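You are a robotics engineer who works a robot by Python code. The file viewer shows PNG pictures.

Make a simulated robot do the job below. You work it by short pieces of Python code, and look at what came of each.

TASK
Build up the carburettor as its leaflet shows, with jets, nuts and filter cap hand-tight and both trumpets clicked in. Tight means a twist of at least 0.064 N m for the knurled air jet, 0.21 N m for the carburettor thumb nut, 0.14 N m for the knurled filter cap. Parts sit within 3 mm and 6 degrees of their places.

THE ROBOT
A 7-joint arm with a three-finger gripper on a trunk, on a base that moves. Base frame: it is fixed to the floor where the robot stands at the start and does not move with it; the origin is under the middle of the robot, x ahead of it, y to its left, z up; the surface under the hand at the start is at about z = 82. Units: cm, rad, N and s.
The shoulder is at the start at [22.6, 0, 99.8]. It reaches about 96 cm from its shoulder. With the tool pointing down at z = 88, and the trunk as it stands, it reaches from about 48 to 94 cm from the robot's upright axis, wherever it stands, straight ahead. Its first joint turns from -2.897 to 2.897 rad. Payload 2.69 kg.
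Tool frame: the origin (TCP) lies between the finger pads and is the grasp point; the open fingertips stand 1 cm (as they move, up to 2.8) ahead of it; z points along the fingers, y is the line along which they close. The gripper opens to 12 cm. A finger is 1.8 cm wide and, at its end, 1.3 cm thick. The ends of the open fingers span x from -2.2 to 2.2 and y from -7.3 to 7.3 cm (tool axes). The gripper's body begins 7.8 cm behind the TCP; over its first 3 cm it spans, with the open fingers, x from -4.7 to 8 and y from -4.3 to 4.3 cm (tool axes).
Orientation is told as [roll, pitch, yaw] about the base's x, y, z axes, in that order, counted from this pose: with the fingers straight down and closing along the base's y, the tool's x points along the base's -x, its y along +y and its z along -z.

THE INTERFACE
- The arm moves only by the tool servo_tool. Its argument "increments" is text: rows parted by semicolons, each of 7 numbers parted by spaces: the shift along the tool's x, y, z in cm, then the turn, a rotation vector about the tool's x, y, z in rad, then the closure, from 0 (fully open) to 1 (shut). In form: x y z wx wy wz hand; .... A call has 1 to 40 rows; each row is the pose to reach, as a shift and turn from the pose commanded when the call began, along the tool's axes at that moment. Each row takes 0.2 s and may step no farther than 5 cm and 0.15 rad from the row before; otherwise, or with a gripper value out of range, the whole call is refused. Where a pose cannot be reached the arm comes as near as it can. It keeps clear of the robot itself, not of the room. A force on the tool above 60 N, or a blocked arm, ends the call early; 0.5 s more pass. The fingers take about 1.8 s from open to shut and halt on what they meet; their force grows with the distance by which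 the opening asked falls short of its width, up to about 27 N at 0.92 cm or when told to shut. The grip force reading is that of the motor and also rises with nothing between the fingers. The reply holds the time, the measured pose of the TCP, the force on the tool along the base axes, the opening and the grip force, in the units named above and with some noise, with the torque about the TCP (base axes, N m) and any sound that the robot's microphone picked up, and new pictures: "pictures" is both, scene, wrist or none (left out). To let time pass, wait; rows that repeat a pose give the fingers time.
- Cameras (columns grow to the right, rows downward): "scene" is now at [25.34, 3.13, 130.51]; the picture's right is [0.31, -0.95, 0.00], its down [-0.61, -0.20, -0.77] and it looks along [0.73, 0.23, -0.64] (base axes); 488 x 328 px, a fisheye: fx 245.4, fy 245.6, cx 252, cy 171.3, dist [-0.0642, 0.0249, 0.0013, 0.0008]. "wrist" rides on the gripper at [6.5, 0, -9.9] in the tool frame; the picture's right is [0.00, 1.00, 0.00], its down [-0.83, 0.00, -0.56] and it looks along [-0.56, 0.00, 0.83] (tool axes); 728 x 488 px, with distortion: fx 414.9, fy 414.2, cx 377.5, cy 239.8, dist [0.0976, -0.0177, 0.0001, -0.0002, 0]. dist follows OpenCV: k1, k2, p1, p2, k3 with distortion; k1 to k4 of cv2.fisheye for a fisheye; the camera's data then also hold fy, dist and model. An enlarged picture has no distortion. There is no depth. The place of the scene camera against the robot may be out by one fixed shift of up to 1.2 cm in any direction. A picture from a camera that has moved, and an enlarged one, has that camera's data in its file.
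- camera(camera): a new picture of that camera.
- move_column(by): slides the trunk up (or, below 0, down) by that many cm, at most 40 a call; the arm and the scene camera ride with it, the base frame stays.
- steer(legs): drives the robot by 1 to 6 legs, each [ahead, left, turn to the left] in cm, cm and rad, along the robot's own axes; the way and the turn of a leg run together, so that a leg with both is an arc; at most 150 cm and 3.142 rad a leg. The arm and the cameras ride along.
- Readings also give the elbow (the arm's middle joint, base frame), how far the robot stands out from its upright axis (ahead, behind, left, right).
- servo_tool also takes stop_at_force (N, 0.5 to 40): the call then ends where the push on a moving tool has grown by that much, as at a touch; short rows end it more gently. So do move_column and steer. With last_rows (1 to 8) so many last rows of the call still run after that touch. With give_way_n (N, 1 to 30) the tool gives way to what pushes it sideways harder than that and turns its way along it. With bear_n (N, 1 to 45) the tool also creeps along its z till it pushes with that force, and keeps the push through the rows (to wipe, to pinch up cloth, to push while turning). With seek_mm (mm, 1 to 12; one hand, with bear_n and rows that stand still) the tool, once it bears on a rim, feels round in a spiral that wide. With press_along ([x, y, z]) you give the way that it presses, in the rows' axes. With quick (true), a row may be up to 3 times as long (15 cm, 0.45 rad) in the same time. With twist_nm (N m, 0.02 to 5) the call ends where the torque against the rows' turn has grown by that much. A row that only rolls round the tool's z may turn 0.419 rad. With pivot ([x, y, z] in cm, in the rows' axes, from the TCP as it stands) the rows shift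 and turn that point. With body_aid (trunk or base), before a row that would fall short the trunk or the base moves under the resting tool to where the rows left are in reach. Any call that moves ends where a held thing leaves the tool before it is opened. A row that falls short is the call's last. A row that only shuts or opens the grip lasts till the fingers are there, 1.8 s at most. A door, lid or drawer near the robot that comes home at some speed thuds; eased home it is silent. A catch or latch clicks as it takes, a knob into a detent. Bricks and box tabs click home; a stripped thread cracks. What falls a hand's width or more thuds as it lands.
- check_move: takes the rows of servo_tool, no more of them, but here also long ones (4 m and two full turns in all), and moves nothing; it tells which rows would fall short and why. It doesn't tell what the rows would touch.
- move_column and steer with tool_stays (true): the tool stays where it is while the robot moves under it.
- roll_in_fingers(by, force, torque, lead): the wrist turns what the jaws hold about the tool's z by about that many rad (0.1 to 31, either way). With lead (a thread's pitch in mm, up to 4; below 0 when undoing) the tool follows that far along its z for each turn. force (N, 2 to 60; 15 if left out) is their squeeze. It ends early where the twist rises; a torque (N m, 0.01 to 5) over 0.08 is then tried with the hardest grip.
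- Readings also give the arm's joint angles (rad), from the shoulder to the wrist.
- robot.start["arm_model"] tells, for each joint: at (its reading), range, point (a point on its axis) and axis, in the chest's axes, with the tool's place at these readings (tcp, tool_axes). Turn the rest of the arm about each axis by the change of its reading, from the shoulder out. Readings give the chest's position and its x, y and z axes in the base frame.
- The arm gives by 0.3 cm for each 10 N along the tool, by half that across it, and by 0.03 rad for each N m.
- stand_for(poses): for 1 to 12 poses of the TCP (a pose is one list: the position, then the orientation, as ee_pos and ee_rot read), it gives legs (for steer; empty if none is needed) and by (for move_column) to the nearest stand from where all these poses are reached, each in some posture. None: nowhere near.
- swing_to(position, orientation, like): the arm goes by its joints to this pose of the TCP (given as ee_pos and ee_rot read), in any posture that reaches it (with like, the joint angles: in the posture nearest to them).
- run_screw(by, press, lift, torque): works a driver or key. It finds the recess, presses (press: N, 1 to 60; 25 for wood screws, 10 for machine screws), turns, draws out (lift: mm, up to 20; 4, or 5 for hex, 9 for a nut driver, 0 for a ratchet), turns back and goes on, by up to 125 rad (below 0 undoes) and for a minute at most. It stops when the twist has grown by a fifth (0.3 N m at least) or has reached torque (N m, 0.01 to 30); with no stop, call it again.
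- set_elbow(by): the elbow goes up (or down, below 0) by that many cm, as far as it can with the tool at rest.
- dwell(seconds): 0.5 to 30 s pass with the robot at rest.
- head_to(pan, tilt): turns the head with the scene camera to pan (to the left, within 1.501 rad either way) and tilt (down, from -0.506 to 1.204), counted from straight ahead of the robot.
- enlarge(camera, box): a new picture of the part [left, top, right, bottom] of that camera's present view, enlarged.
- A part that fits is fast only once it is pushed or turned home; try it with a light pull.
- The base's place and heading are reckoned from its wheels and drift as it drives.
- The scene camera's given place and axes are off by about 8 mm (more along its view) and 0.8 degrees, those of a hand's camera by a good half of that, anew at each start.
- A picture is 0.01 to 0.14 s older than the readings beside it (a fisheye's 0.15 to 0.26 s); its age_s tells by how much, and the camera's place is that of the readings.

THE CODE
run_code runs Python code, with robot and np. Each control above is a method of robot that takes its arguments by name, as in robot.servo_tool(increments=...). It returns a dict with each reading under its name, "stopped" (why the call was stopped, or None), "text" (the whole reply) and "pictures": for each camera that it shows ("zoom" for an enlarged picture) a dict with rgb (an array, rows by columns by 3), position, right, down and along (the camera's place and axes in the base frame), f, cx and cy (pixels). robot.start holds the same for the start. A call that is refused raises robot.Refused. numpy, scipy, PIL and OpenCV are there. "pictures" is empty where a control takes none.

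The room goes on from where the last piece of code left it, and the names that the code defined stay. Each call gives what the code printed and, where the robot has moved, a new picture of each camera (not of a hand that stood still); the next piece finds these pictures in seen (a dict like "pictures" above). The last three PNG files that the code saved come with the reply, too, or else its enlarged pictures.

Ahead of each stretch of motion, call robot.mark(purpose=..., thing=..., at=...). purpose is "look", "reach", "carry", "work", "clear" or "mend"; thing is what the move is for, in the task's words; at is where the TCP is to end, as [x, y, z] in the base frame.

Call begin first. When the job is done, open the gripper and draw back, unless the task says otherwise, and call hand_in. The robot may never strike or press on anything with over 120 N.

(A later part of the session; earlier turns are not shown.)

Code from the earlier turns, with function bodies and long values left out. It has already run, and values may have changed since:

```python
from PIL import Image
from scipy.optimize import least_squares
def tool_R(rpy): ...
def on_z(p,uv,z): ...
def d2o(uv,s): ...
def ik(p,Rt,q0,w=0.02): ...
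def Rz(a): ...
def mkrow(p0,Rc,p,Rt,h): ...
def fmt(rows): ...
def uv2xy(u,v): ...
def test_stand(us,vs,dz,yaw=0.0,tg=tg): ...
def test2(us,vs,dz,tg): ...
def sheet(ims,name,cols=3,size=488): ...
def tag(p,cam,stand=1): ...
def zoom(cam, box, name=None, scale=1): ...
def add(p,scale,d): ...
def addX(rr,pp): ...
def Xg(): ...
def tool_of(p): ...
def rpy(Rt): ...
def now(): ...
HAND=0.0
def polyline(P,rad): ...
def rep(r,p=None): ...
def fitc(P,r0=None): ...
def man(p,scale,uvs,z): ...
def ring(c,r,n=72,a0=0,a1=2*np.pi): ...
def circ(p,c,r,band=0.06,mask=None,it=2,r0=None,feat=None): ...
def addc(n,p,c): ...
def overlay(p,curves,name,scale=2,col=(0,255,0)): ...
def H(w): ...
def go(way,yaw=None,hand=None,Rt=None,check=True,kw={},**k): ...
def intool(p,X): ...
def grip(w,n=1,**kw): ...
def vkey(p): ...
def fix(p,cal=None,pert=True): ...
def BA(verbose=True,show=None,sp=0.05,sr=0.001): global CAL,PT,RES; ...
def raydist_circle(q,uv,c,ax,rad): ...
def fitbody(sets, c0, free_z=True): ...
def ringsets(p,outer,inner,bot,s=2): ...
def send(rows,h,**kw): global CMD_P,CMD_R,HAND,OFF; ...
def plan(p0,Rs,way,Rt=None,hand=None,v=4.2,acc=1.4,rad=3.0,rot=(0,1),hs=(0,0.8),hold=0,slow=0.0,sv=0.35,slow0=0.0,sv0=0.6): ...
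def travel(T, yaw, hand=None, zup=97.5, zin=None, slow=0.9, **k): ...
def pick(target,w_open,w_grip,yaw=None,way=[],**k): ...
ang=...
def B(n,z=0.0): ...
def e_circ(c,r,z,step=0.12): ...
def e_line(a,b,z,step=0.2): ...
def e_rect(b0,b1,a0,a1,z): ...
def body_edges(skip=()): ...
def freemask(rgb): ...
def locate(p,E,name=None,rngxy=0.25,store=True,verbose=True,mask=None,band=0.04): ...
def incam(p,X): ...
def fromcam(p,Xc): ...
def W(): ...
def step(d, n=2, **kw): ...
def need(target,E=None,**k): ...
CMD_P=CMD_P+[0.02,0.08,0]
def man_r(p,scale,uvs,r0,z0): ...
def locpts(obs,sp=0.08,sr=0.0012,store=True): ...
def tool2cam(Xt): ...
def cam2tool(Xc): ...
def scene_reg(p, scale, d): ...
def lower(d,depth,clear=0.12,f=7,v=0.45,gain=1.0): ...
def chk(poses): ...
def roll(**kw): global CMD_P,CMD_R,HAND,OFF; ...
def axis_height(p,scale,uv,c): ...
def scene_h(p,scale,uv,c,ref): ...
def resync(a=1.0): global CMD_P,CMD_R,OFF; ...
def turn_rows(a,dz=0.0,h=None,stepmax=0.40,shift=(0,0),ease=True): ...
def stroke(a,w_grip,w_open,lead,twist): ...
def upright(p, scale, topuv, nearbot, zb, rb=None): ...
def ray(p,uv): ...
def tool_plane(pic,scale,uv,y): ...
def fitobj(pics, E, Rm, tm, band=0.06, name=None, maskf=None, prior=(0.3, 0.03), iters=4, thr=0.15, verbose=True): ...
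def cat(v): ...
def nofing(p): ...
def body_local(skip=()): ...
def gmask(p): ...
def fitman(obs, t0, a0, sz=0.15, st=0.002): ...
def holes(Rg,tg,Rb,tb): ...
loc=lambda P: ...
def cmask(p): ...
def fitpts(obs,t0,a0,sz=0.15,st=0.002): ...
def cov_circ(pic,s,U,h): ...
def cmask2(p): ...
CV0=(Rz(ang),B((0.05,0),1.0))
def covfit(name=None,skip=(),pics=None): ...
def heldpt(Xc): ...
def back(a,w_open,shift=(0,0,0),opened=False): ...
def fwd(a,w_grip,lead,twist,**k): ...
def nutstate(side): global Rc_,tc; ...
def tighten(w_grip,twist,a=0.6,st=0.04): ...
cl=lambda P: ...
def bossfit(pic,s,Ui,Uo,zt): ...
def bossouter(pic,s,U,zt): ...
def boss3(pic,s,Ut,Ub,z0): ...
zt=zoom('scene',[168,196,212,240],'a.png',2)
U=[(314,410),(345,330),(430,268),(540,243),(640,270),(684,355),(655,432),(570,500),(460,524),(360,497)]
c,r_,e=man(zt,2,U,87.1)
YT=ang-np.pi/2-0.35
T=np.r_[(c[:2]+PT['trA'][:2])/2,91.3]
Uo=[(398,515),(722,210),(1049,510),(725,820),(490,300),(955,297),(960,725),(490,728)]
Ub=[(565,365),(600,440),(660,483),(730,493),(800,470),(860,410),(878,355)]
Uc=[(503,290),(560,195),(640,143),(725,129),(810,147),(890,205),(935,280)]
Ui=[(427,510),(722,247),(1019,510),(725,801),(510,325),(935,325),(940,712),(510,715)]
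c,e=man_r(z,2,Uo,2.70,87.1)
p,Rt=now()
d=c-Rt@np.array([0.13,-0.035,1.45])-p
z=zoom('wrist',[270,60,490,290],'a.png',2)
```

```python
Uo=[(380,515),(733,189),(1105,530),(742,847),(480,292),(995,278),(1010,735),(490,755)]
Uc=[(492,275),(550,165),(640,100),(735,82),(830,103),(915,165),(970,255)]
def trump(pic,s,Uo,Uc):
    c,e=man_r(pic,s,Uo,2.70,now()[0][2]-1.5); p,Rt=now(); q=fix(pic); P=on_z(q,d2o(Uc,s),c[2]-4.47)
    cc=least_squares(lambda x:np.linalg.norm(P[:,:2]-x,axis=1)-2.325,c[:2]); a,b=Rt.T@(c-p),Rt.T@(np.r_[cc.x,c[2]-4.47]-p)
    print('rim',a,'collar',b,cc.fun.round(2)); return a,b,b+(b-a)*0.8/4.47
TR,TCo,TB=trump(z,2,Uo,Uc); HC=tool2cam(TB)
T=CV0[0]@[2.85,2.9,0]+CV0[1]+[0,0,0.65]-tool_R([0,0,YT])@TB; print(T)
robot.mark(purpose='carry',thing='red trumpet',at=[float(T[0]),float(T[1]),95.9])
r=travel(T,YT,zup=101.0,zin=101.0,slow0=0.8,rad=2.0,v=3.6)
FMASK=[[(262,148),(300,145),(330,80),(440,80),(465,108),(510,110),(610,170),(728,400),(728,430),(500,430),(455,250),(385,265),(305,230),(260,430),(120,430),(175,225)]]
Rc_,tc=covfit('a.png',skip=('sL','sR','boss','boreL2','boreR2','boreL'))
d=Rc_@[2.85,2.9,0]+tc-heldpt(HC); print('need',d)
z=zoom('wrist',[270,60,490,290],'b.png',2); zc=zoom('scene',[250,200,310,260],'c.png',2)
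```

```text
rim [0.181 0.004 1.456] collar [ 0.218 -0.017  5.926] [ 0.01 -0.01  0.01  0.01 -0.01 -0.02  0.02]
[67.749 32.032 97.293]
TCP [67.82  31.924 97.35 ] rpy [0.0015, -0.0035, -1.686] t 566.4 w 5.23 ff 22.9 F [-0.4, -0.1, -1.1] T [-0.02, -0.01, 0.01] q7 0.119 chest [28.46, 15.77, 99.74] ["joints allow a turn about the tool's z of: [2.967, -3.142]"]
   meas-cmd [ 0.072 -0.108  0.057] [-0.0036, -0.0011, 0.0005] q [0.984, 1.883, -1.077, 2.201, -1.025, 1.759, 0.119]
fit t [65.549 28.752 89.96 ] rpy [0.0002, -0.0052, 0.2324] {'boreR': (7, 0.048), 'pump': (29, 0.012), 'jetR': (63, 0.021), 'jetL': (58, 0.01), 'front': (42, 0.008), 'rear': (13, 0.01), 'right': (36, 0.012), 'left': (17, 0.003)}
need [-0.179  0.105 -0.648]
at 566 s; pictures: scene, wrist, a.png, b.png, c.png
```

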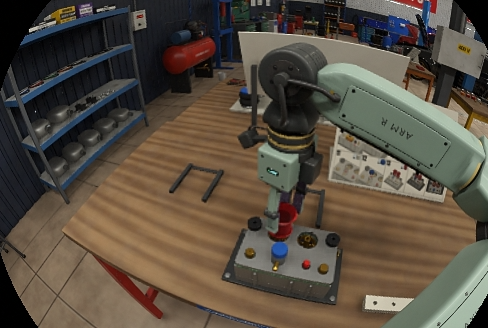

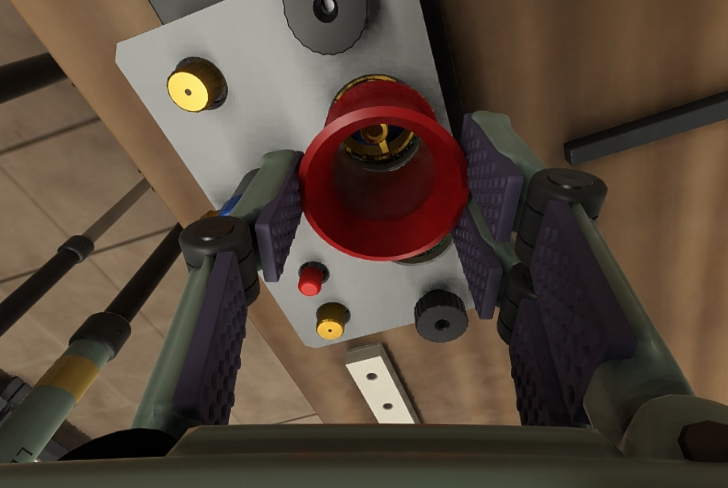

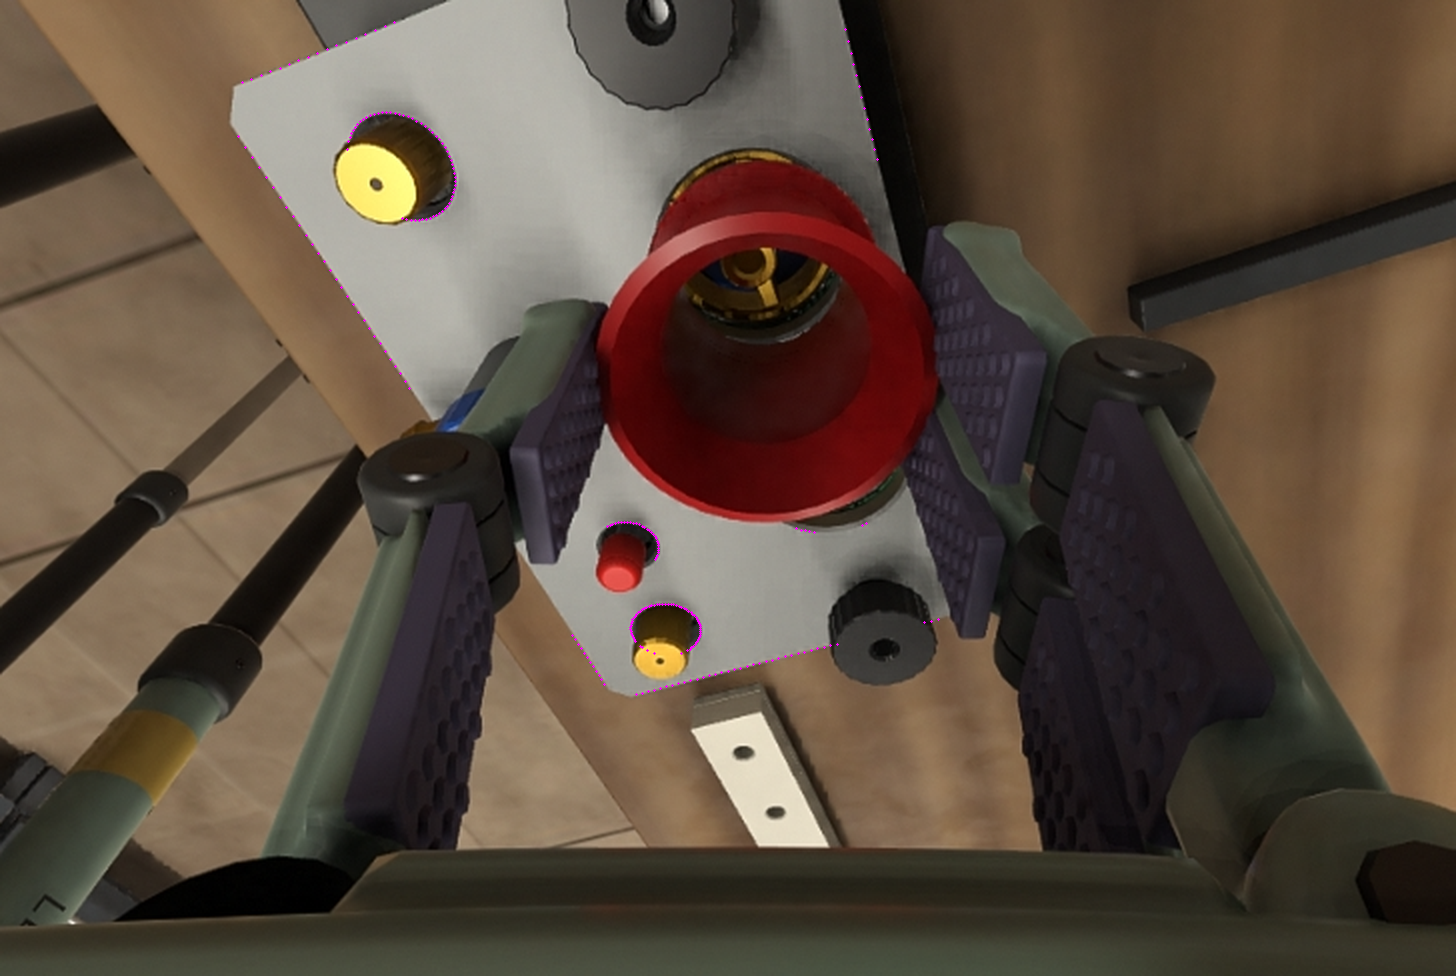

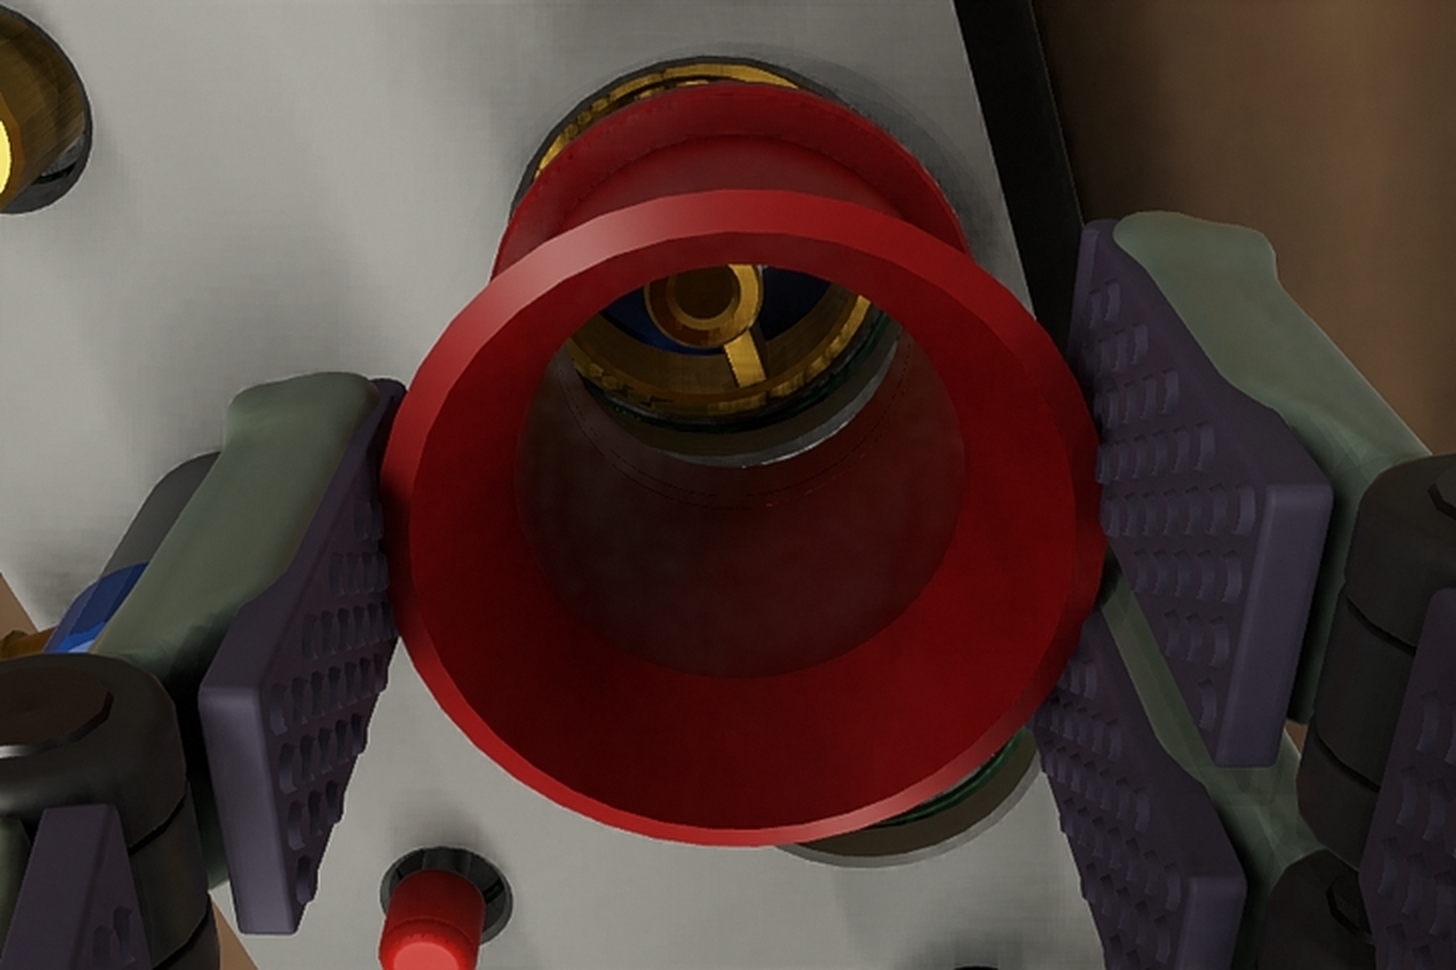

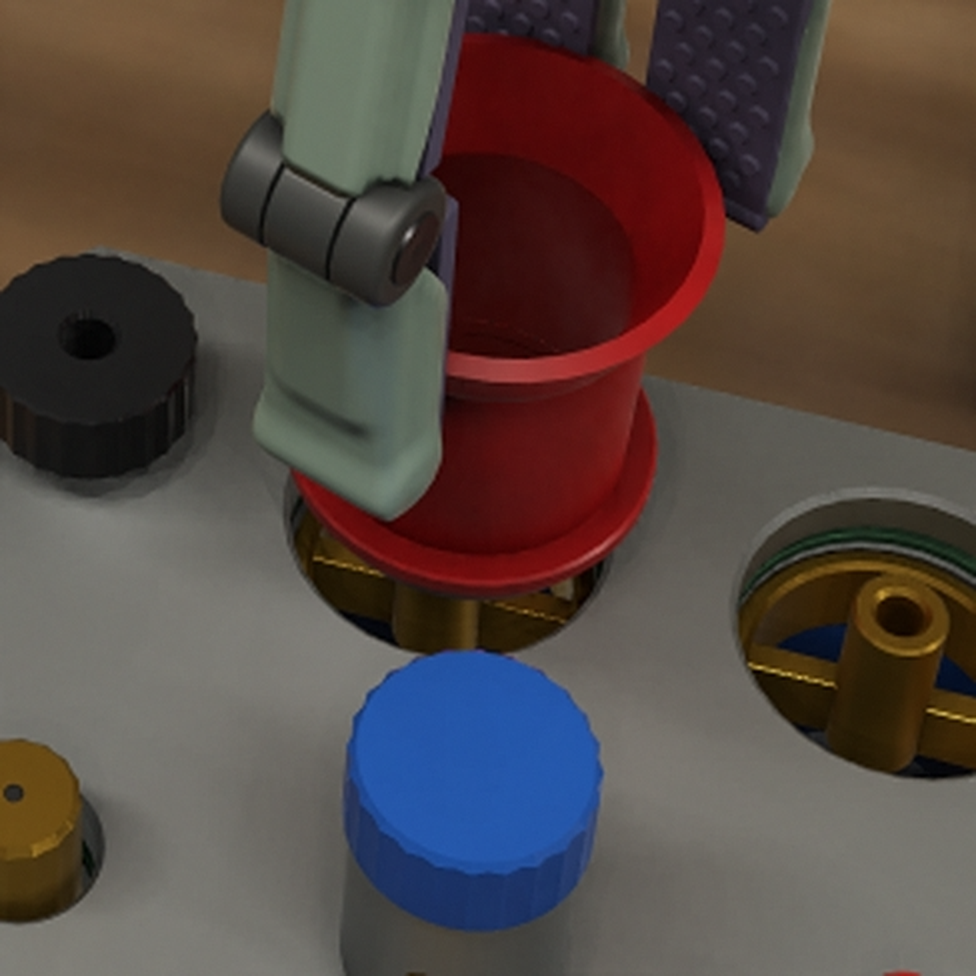

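```python
def holefit(pic,s,Uo,Ui,zt,c0):
    q=fix(pic,pert=False); Po=on_z(q,d2o(Uo,s),zt); Pi=on_z(q,d2o(Ui,s),zt-0.1)
    sol=least_squares(lambda c:np.r_[np.linalg.norm(Po[:,:2]-c,axis=1)-2.13,np.linalg.norm(Pi[:,:2]-c,axis=1)-2.03],c0[:2]); print('hole',sol.x,sol.fun.round(2)); return np.r_[sol.x,zt]
hc=holefit(z,2,[(512,215),(550,135),(620,80),(705,56),(790,70)],[(640,447),(720,461),(790,450),(850,413)],tc[2],B('boreL'))
d2=hc-heldpt(HC); print(d2); d=(d+d2)/2; p0=now()[0]
r=lower(d,0.9,f=6,v=0.35,gain=0.85); print(now()[0]-p0)
Rc_,tc=covfit(skip=('sL','sR','boss','boreL2','boreR2','boreL'))
d=Rc_@[2.85,2.9,0]+tc-heldpt(HC); print('need',d)
z=zoom('wrist',[270,60,490,290],'b.png',2); zc=zoom('scene',[250,200,310,260],'c.png',2)
```

```text
hole [67.694 32.198] [0.02 0.04 0.03 0.05 0.04 0.03 0.02 0.06 0.05]
[-0.139  0.073 -0.663]
TCP [67.774 31.957 95.89 ] rpy [0.0032, -0.0049, -1.6847] t 568.0 w 5.23 ff 22.6 F [-0.6, 0.0, 1.7] T [0.03, 0.02, 0.02] q7 0.129 chest [28.46, 15.77, 99.74] ["joints allow a turn about the tool's z of: [2.967, -3.142]", 'heard: snap']
   meas-cmd [ 0.16  -0.15   0.152] [-0.0052, -0.0027, 0.0018] q [0.984, 1.868, -1.105, 2.229, -1.051, 1.737, 0.129]
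[-0.046  0.033 -1.46 ]
fit t [65.683 28.667 89.889] rpy [-0.0026, -0.0021, 0.2351] {'boreR': (19, 0.015), 'pump': (28, 0.026), 'jetR': (62, 0.019), 'jetL': (58, 0.01), 'front': (42, 0.007), 'rear': (13, 0.007), 'right': (35, 0.008), 'left': (21, 0.002)}
need [-0.017  0.004  0.725]
at 568 s; pictures: scene, wrist, b.png, c.png
```

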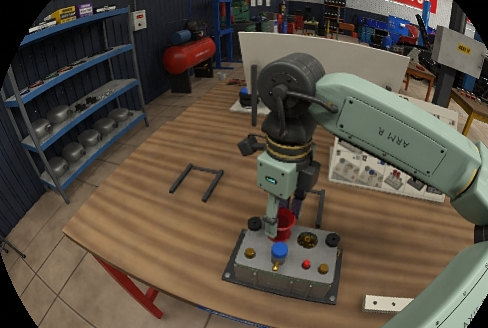

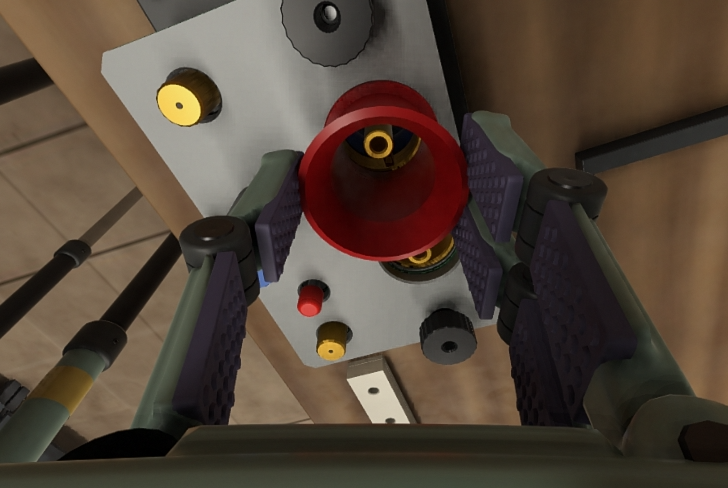

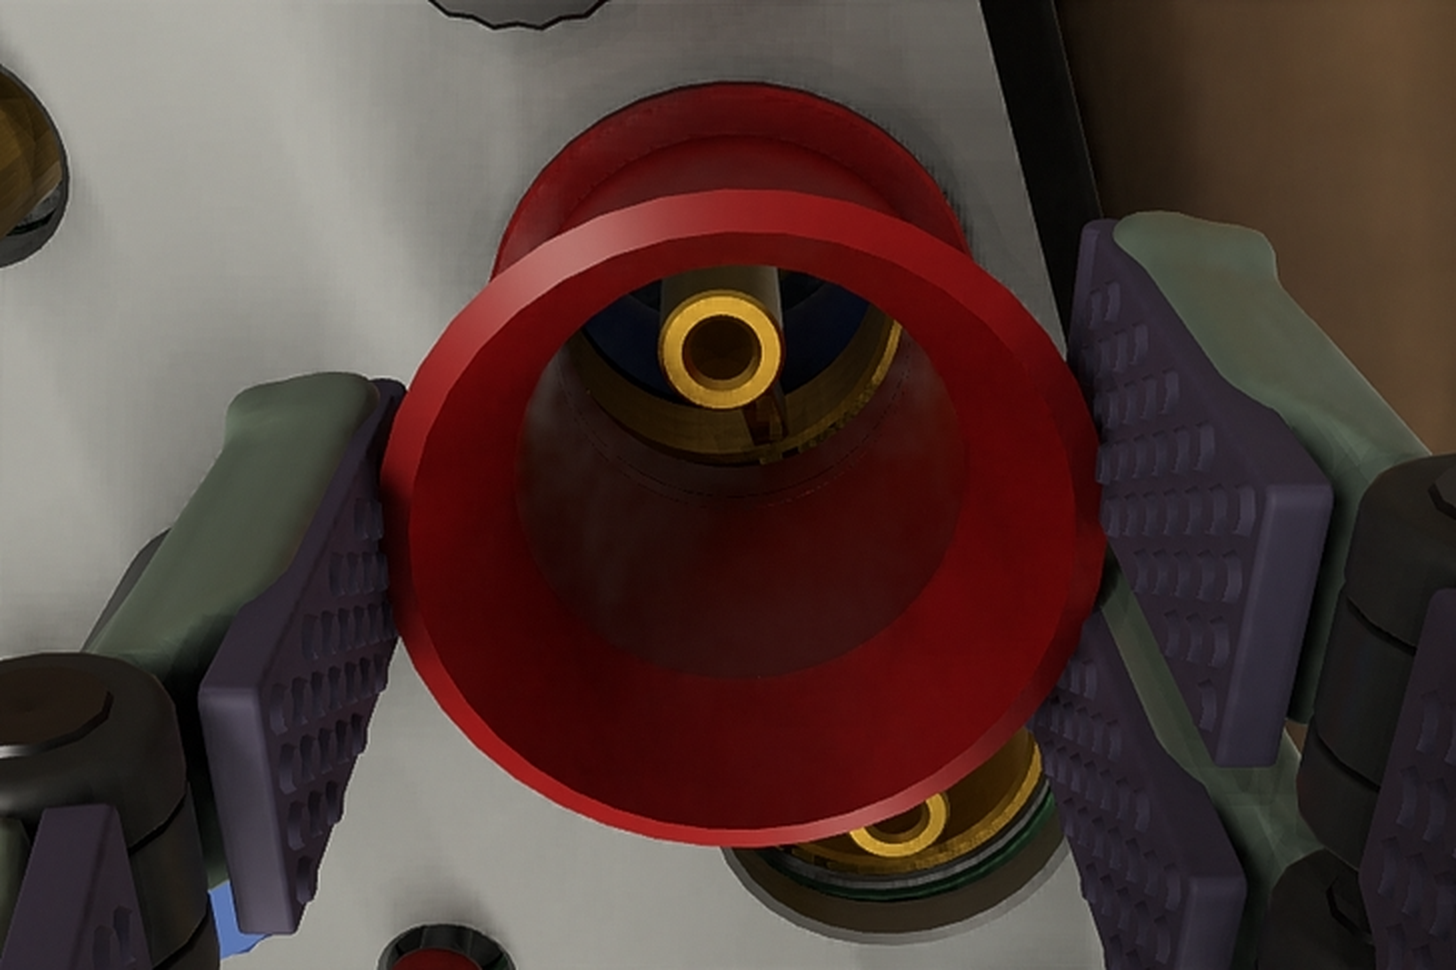

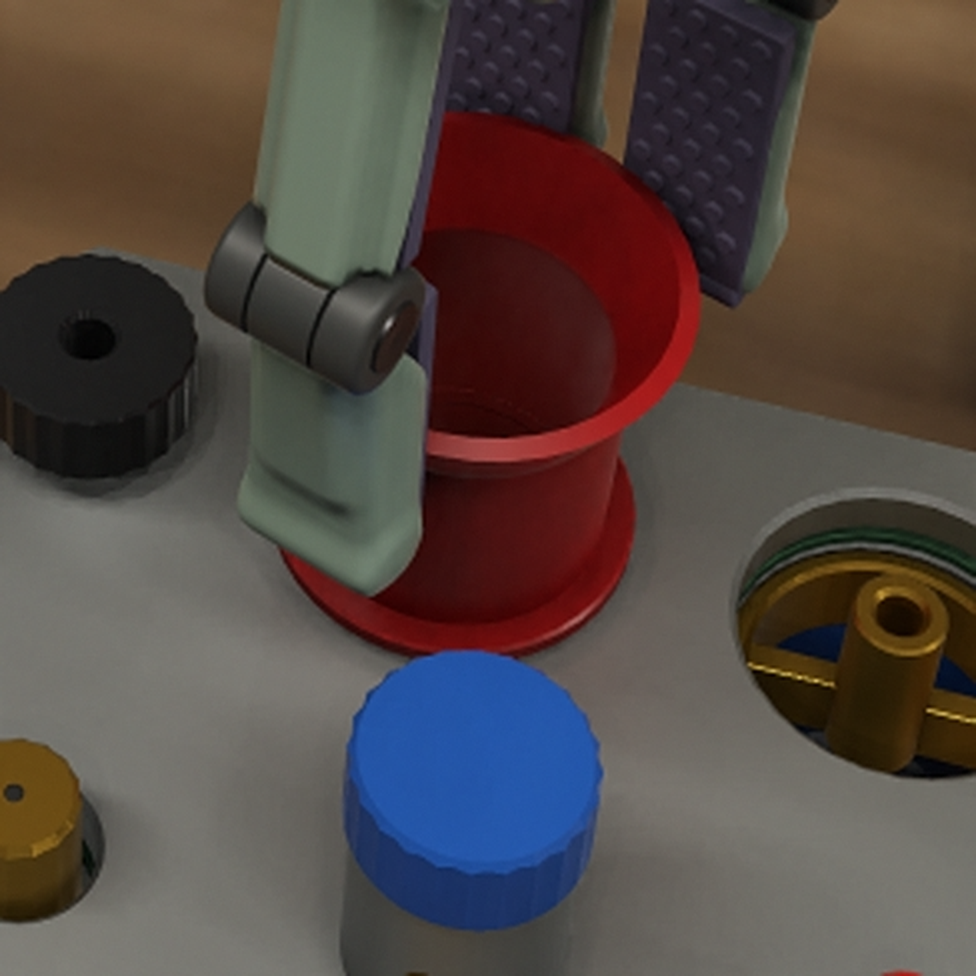

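```python
robot.mark(purpose='work',thing='red trumpet',at=[67.75,32.0,95.85])
row=lambda dz: np.r_[0,0,dz,0,0,0,HAND]
r=send([row(0.1),row(0.2),row(0.2),row(0.2)],HAND)
r=send([row(-0.15),row(-0.3),row(-0.37),row(-0.37),row(-0.37)],HAND)
Rc_,tc=covfit(skip=('sL','sR','boss','boreL2','boreR2','boreL'))
d=Rc_@[2.85,2.9,0]+tc-heldpt(HC); print('need',d)
z=zoom('wrist',[270,60,490,290],'b.png',1); zc=zoom('scene',[250,200,310,260],'c.png',2)
```

```text
TCP [67.779 31.96  95.881] rpy [0.0036, -0.0035, -1.6847] t 568.8 w 5.23 ff 22.1 F [0.8, -0.5, 8.3] T [0.0, 0.04, 0.06] q7 0.129 chest [28.43, 15.76, 99.75] ['mean force: [-0.45, -0.21, 8.12]', "joints allow a turn about the tool's z of: [2.967, -3.142]"]
   meas-cmd [ 0.165 -0.147  0.343] [-0.0039, -0.0032, 0.0017] q [0.984, 1.868, -1.105, 2.229, -1.051, 1.737, 0.129]
TCP [67.78  31.968 95.886] rpy [0.0028, -0.0059, -1.6844] t 569.9 w 5.23 ff 21.9 F [-2.8, -2.1, -0.1] T [0.02, -0.02, -0.02] q7 0.129 chest [28.45, 15.76, 99.73] ['mean force: [-2.38, -1.67, 0.33]', "joints allow a turn about the tool's z of: [2.967, -3.142]"]
   meas-cmd [ 0.166 -0.14  -0.021] [-0.0062, -0.0021, 0.002] q [0.984, 1.868, -1.105, 2.227, -1.049, 1.737, 0.129]
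fit t [65.697 28.676 89.905] rpy [-0.0028, -0.0015, 0.2352] {'boreR': (18, 0.013), 'pump': (29, 0.028), 'jetR': (63, 0.019), 'jetL': (58, 0.01), 'front': (41, 0.007), 'rear': (13, 0.008), 'right': (35, 0.006), 'left': (21, 0.002)}
need [-0.007  0.008  0.743]
at 570 s; pictures: scene, wrist, b.png, c.png
```

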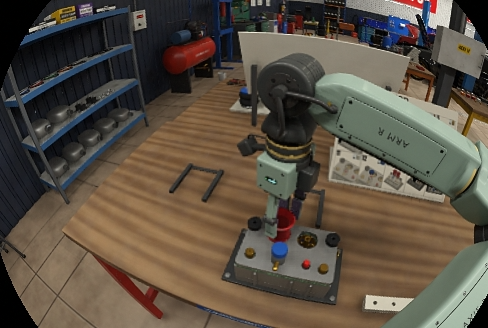

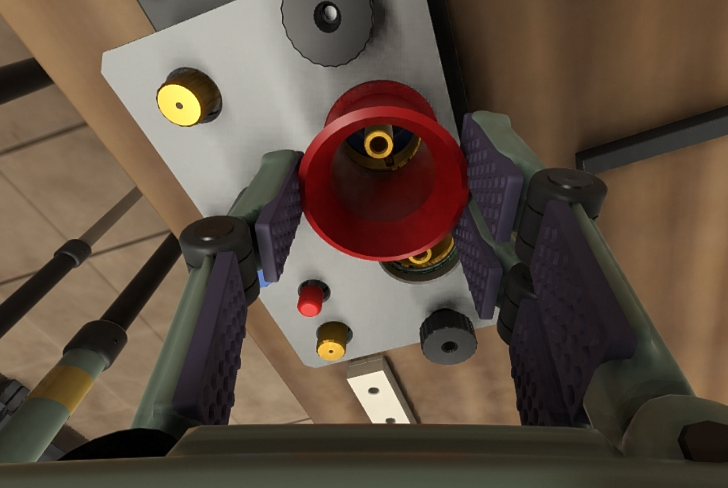

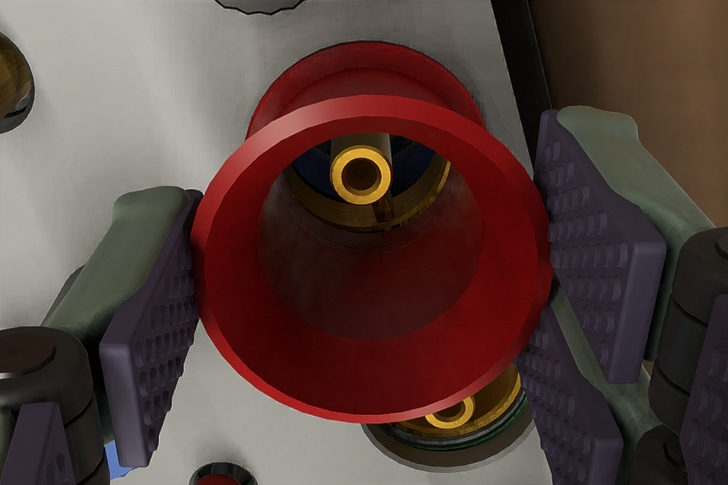

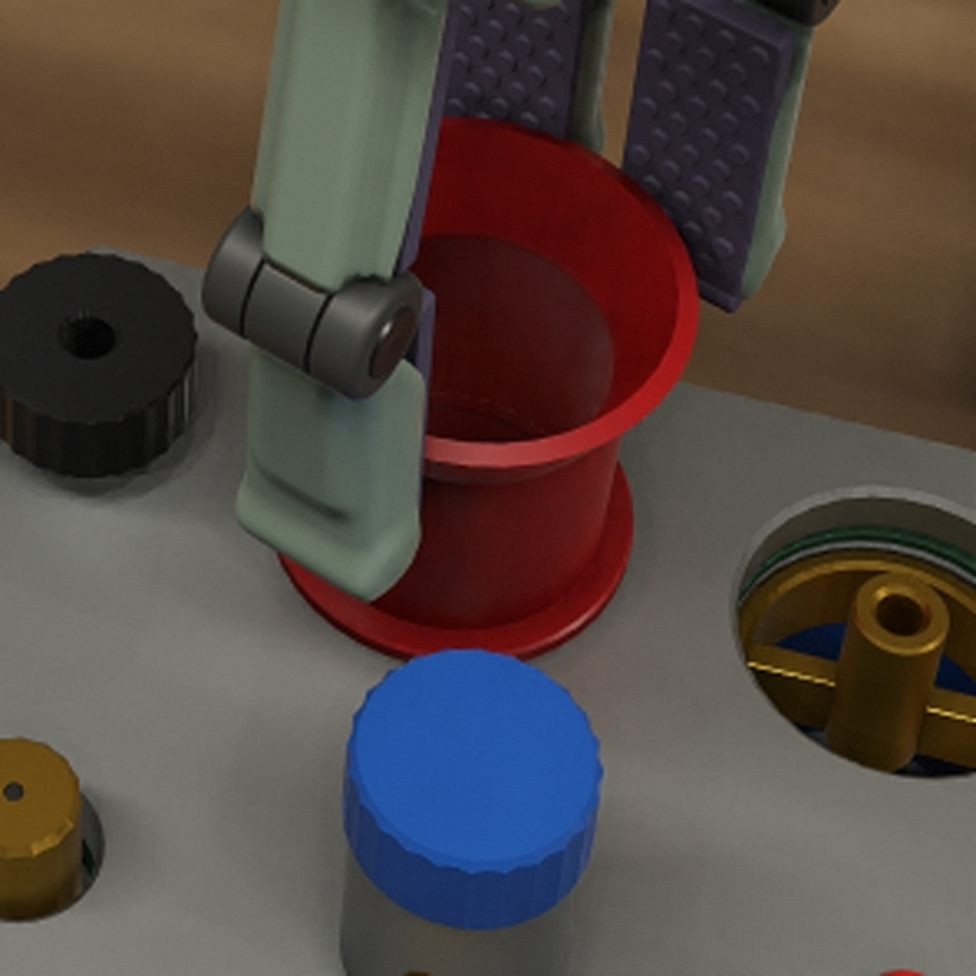

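```python
r=send([row(-0.08),row(-0.16),row(-0.16),row(-0.16)],HAND)
Rc_,tc=covfit(skip=('sL','sR','boss','boreL2','boreR2','boreL'))
d=Rc_@[2.85,2.9,0]+tc-heldpt(HC); print('need',d)
z=zoom('wrist',[270,60,490,290],'b.png',1)
```

```text
TCP [67.782 31.964 95.888] rpy [0.0031, -0.0062, -1.6844] t 570.8 w 5.23 ff 22.5 F [-1.0, 0.5, -5.6] T [-0.03, -0.02, 0.02] q7 0.129 chest [28.49, 15.78, 99.72] ['mean force: [-0.03, 0.29, -5.7]', "joints allow a turn about the tool's z of: [2.967, -3.142]"]
   meas-cmd [ 0.169 -0.143 -0.179] [-0.0065, -0.0023, 0.002] q [0.984, 1.869, -1.103, 2.229, -1.049, 1.737, 0.129]
fit t [65.701 28.673 89.909] rpy [-0.0026, -0.0021, 0.2351] {'boreR': (18, 0.014), 'pump': (29, 0.028), 'jetR': (63, 0.019), 'jetL': (58, 0.011), 'front': (41, 0.007), 'rear': (13, 0.008), 'right': (35, 0.006), 'left': (21, 0.002)}
need [-0.006  0.011  0.746]
at 571 s; pictures: scene, wrist, b.png
```

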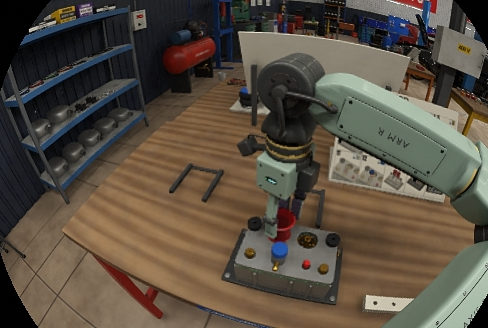

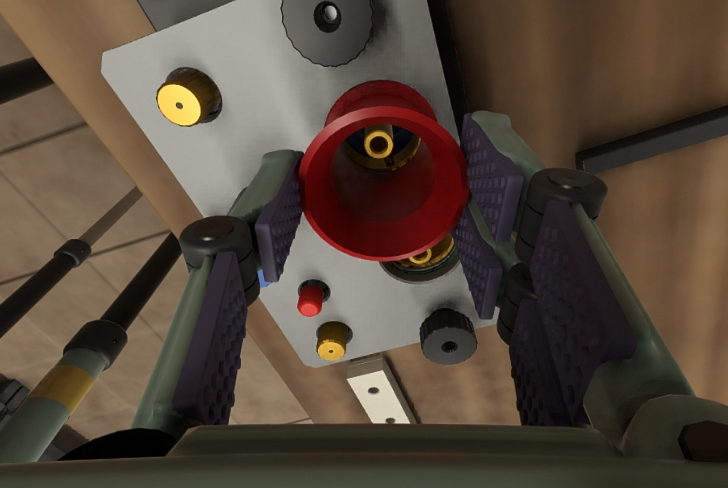

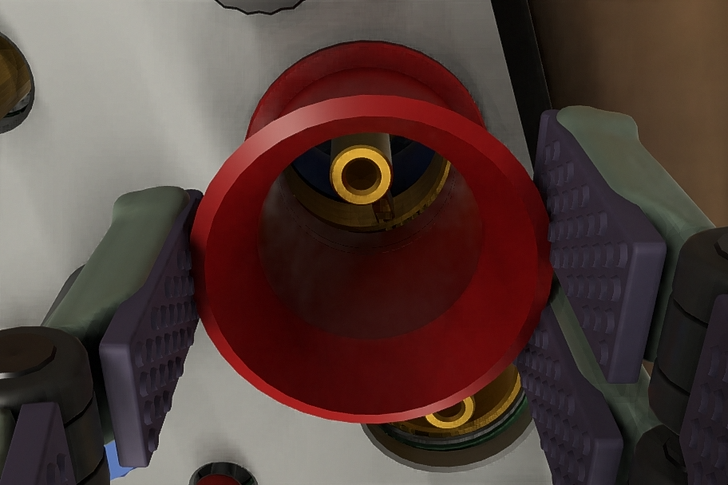

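```python
robot.mark(purpose='clear',thing='red trumpet',at=[67.75,32.0,99.5])
r=send([np.r_[0,0,0.18,0,0,0,HAND],np.r_[0,0,0.18,0,0,0,H(6.2)]],H(6.2))
YR=ang-np.pi/2
T=np.r_[PT['trB'][:2],91.3]
robot.mark(purpose='reach',thing='red trumpet',at=[float(T[0]),float(T[1]),88.6])
r=travel(T,YR,hand=H(6.7),zup=99.8,zin=98.0,slow0=1.0,rad=2.0,hs=(0.2,0.7),rot=(0.15,0.85))
z=zoom('wrist',[270,40,490,260],'a.png',2)
```

```text
TCP [67.644 32.072 95.993] rpy [0.0029, -0.0024, -1.6861] t 571.5 w 6.21 ff 0.1 F [-0.1, 0.3, -0.9] T [-0.01, 0.03, -0.01] q7 0.127 chest [28.46, 15.78, 99.75] ["joints allow a turn about the tool's z of: [2.967, -3.142]"]
   meas-cmd [ 0.031 -0.035  0.106] [-0.0028, -0.0026, 0.0003] q [0.986, 1.868, -1.103, 2.227, -1.049, 1.737, 0.127]
TCP [95.839 46.711 91.205] rpy [0.0001, -0.0058, -1.3342] t 575.1 w 6.60 ff 0.0 F [-0.2, 0.7, 0.6] T [0.03, -0.02, -0.02] q7 -0.819 chest [28.47, 15.78, 99.74] ["joints allow a turn about the tool's z of: [3.84, -2.094]"]
   meas-cmd [-0.023  0.125 -0.095] [-0.0057, -0.0014, 0.0022] q [0.291, 1.787, -1.487, 1.031, -1.429, 1.754, -0.819]
at 575 s; pictures: scene, wrist, a.png
```

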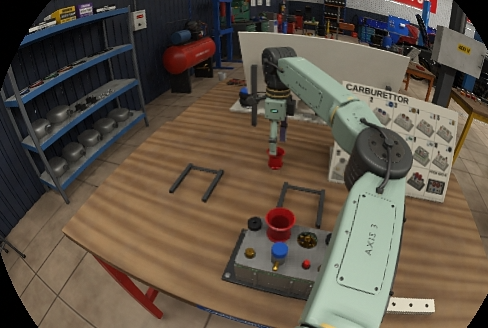

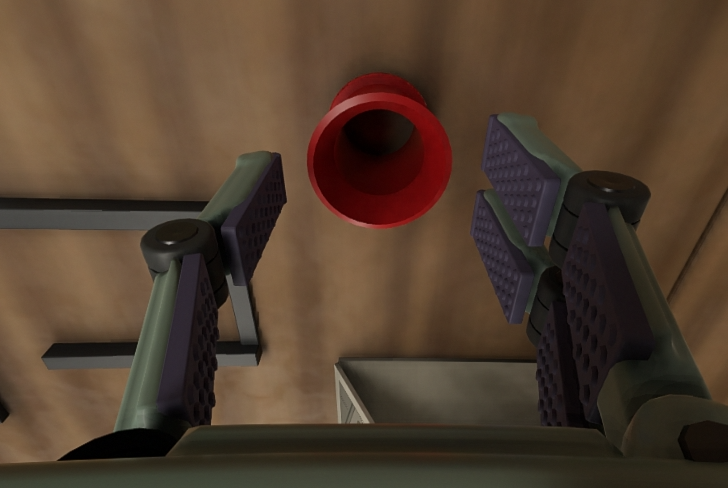

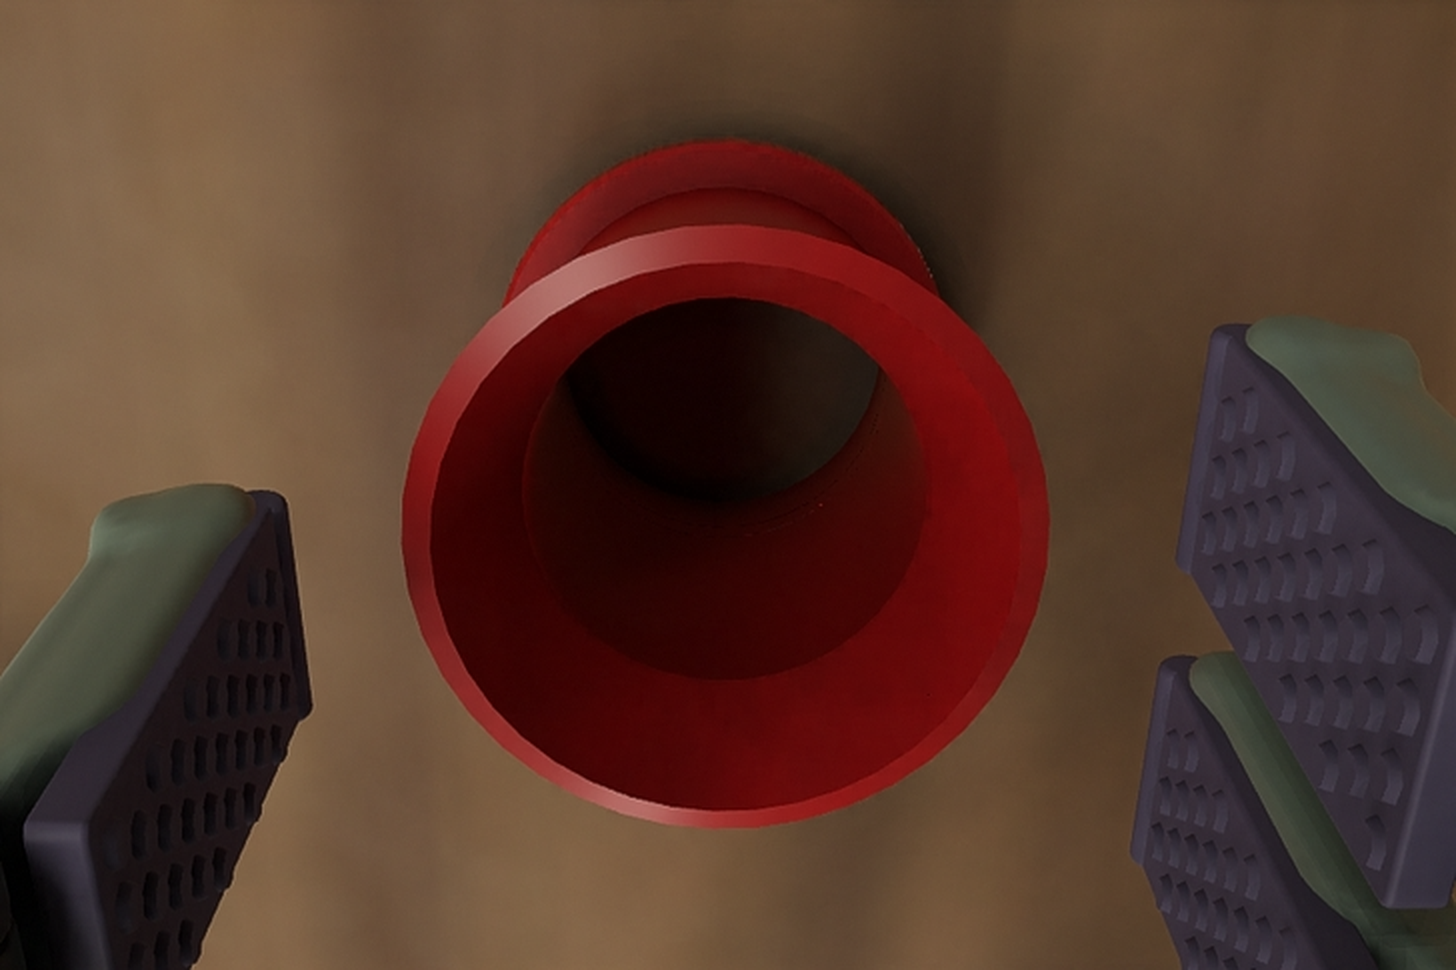

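```python
print(CMD_P, HAND)
z=zoom('wrist',[270,60,490,290],'a.png',2) if False else z
print(z.keys() if hasattr(z,'keys') else type(z))
```

```text
[95.861 46.587 91.3  ] 0.44490818030050083
dict_keys(['position', 'right', 'down', 'along', 'f', 'cx', 'cy', 'age_s', 'rgb', 'cam', 'stand'])
at 575 s; pictures: none, as the robot has not moved
```

```python
from PIL import ImageDraw
Uo=[(402,530),(727,224),(1050,525),(728,828),(495,312),(958,312),(960,735),(492,735)]
im=Image.fromarray(z['rgb']); im=im.resize((im.width*2,im.height*2),Image.LANCZOS); dr=ImageDraw.Draw(im)
for u in Uo: dr.ellipse([u[0]-4,u[1]-4,u[0]+4,u[1]+4],outline=(0,255,0))
im.save('a.png')
c,e=man_r(z,2,Uo,2.70,87.1); p,Rt=now(); d=c-Rt@np.array([0.13,-0.035,1.45])-p
print(c,e,p,d)
```

```text
[95.784 46.572 87.143] 0.0055618391574912 [95.839 46.711 91.205] [ 0.008 -0.249 -2.612]
at 575 s; pictures: a.png
```

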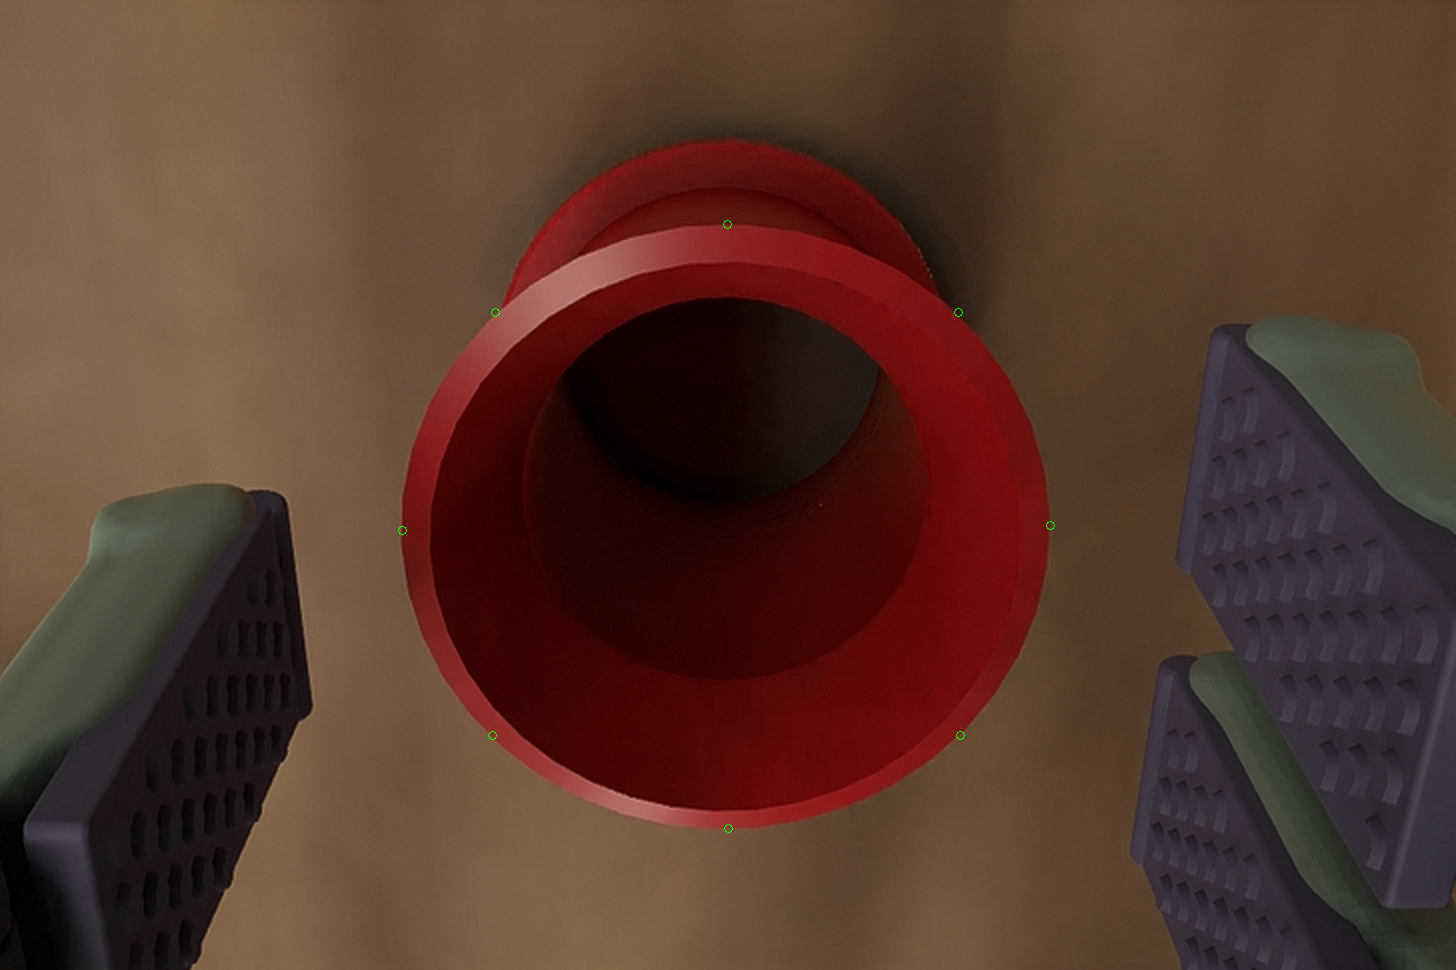

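```python
robot.mark(purpose='reach',thing='second red trumpet',at=[float(v) for v in (p+d)])
r=pick(CMD_P+d,6.7,4.3,way=[CMD_P+[d[0],d[1],-0.8]])
z=zoom('wrist',[270,60,490,290],'a.png',2)
```

```text
TCP [96.056 46.464 88.626] rpy [0.0018, -0.0028, -1.3346] t 577.1 w 5.23 ff 21.9 F [0.3, 0.1, 0.6] T [-0.01, 0.01, -0.03] q7 -0.806 chest [28.46, 15.77, 99.74] ['mean force: [-0.08, 0.06, 0.05]', "joints allow a turn about the tool's z of: [3.84, -2.094]"]
   meas-cmd [ 0.188  0.126 -0.062] [-0.0023, -0.0024, 0.0018] q [0.311, 1.754, -1.504, 1.068, -1.445, 1.719, -0.806]
at 577 s; pictures: scene, wrist, a.png
```

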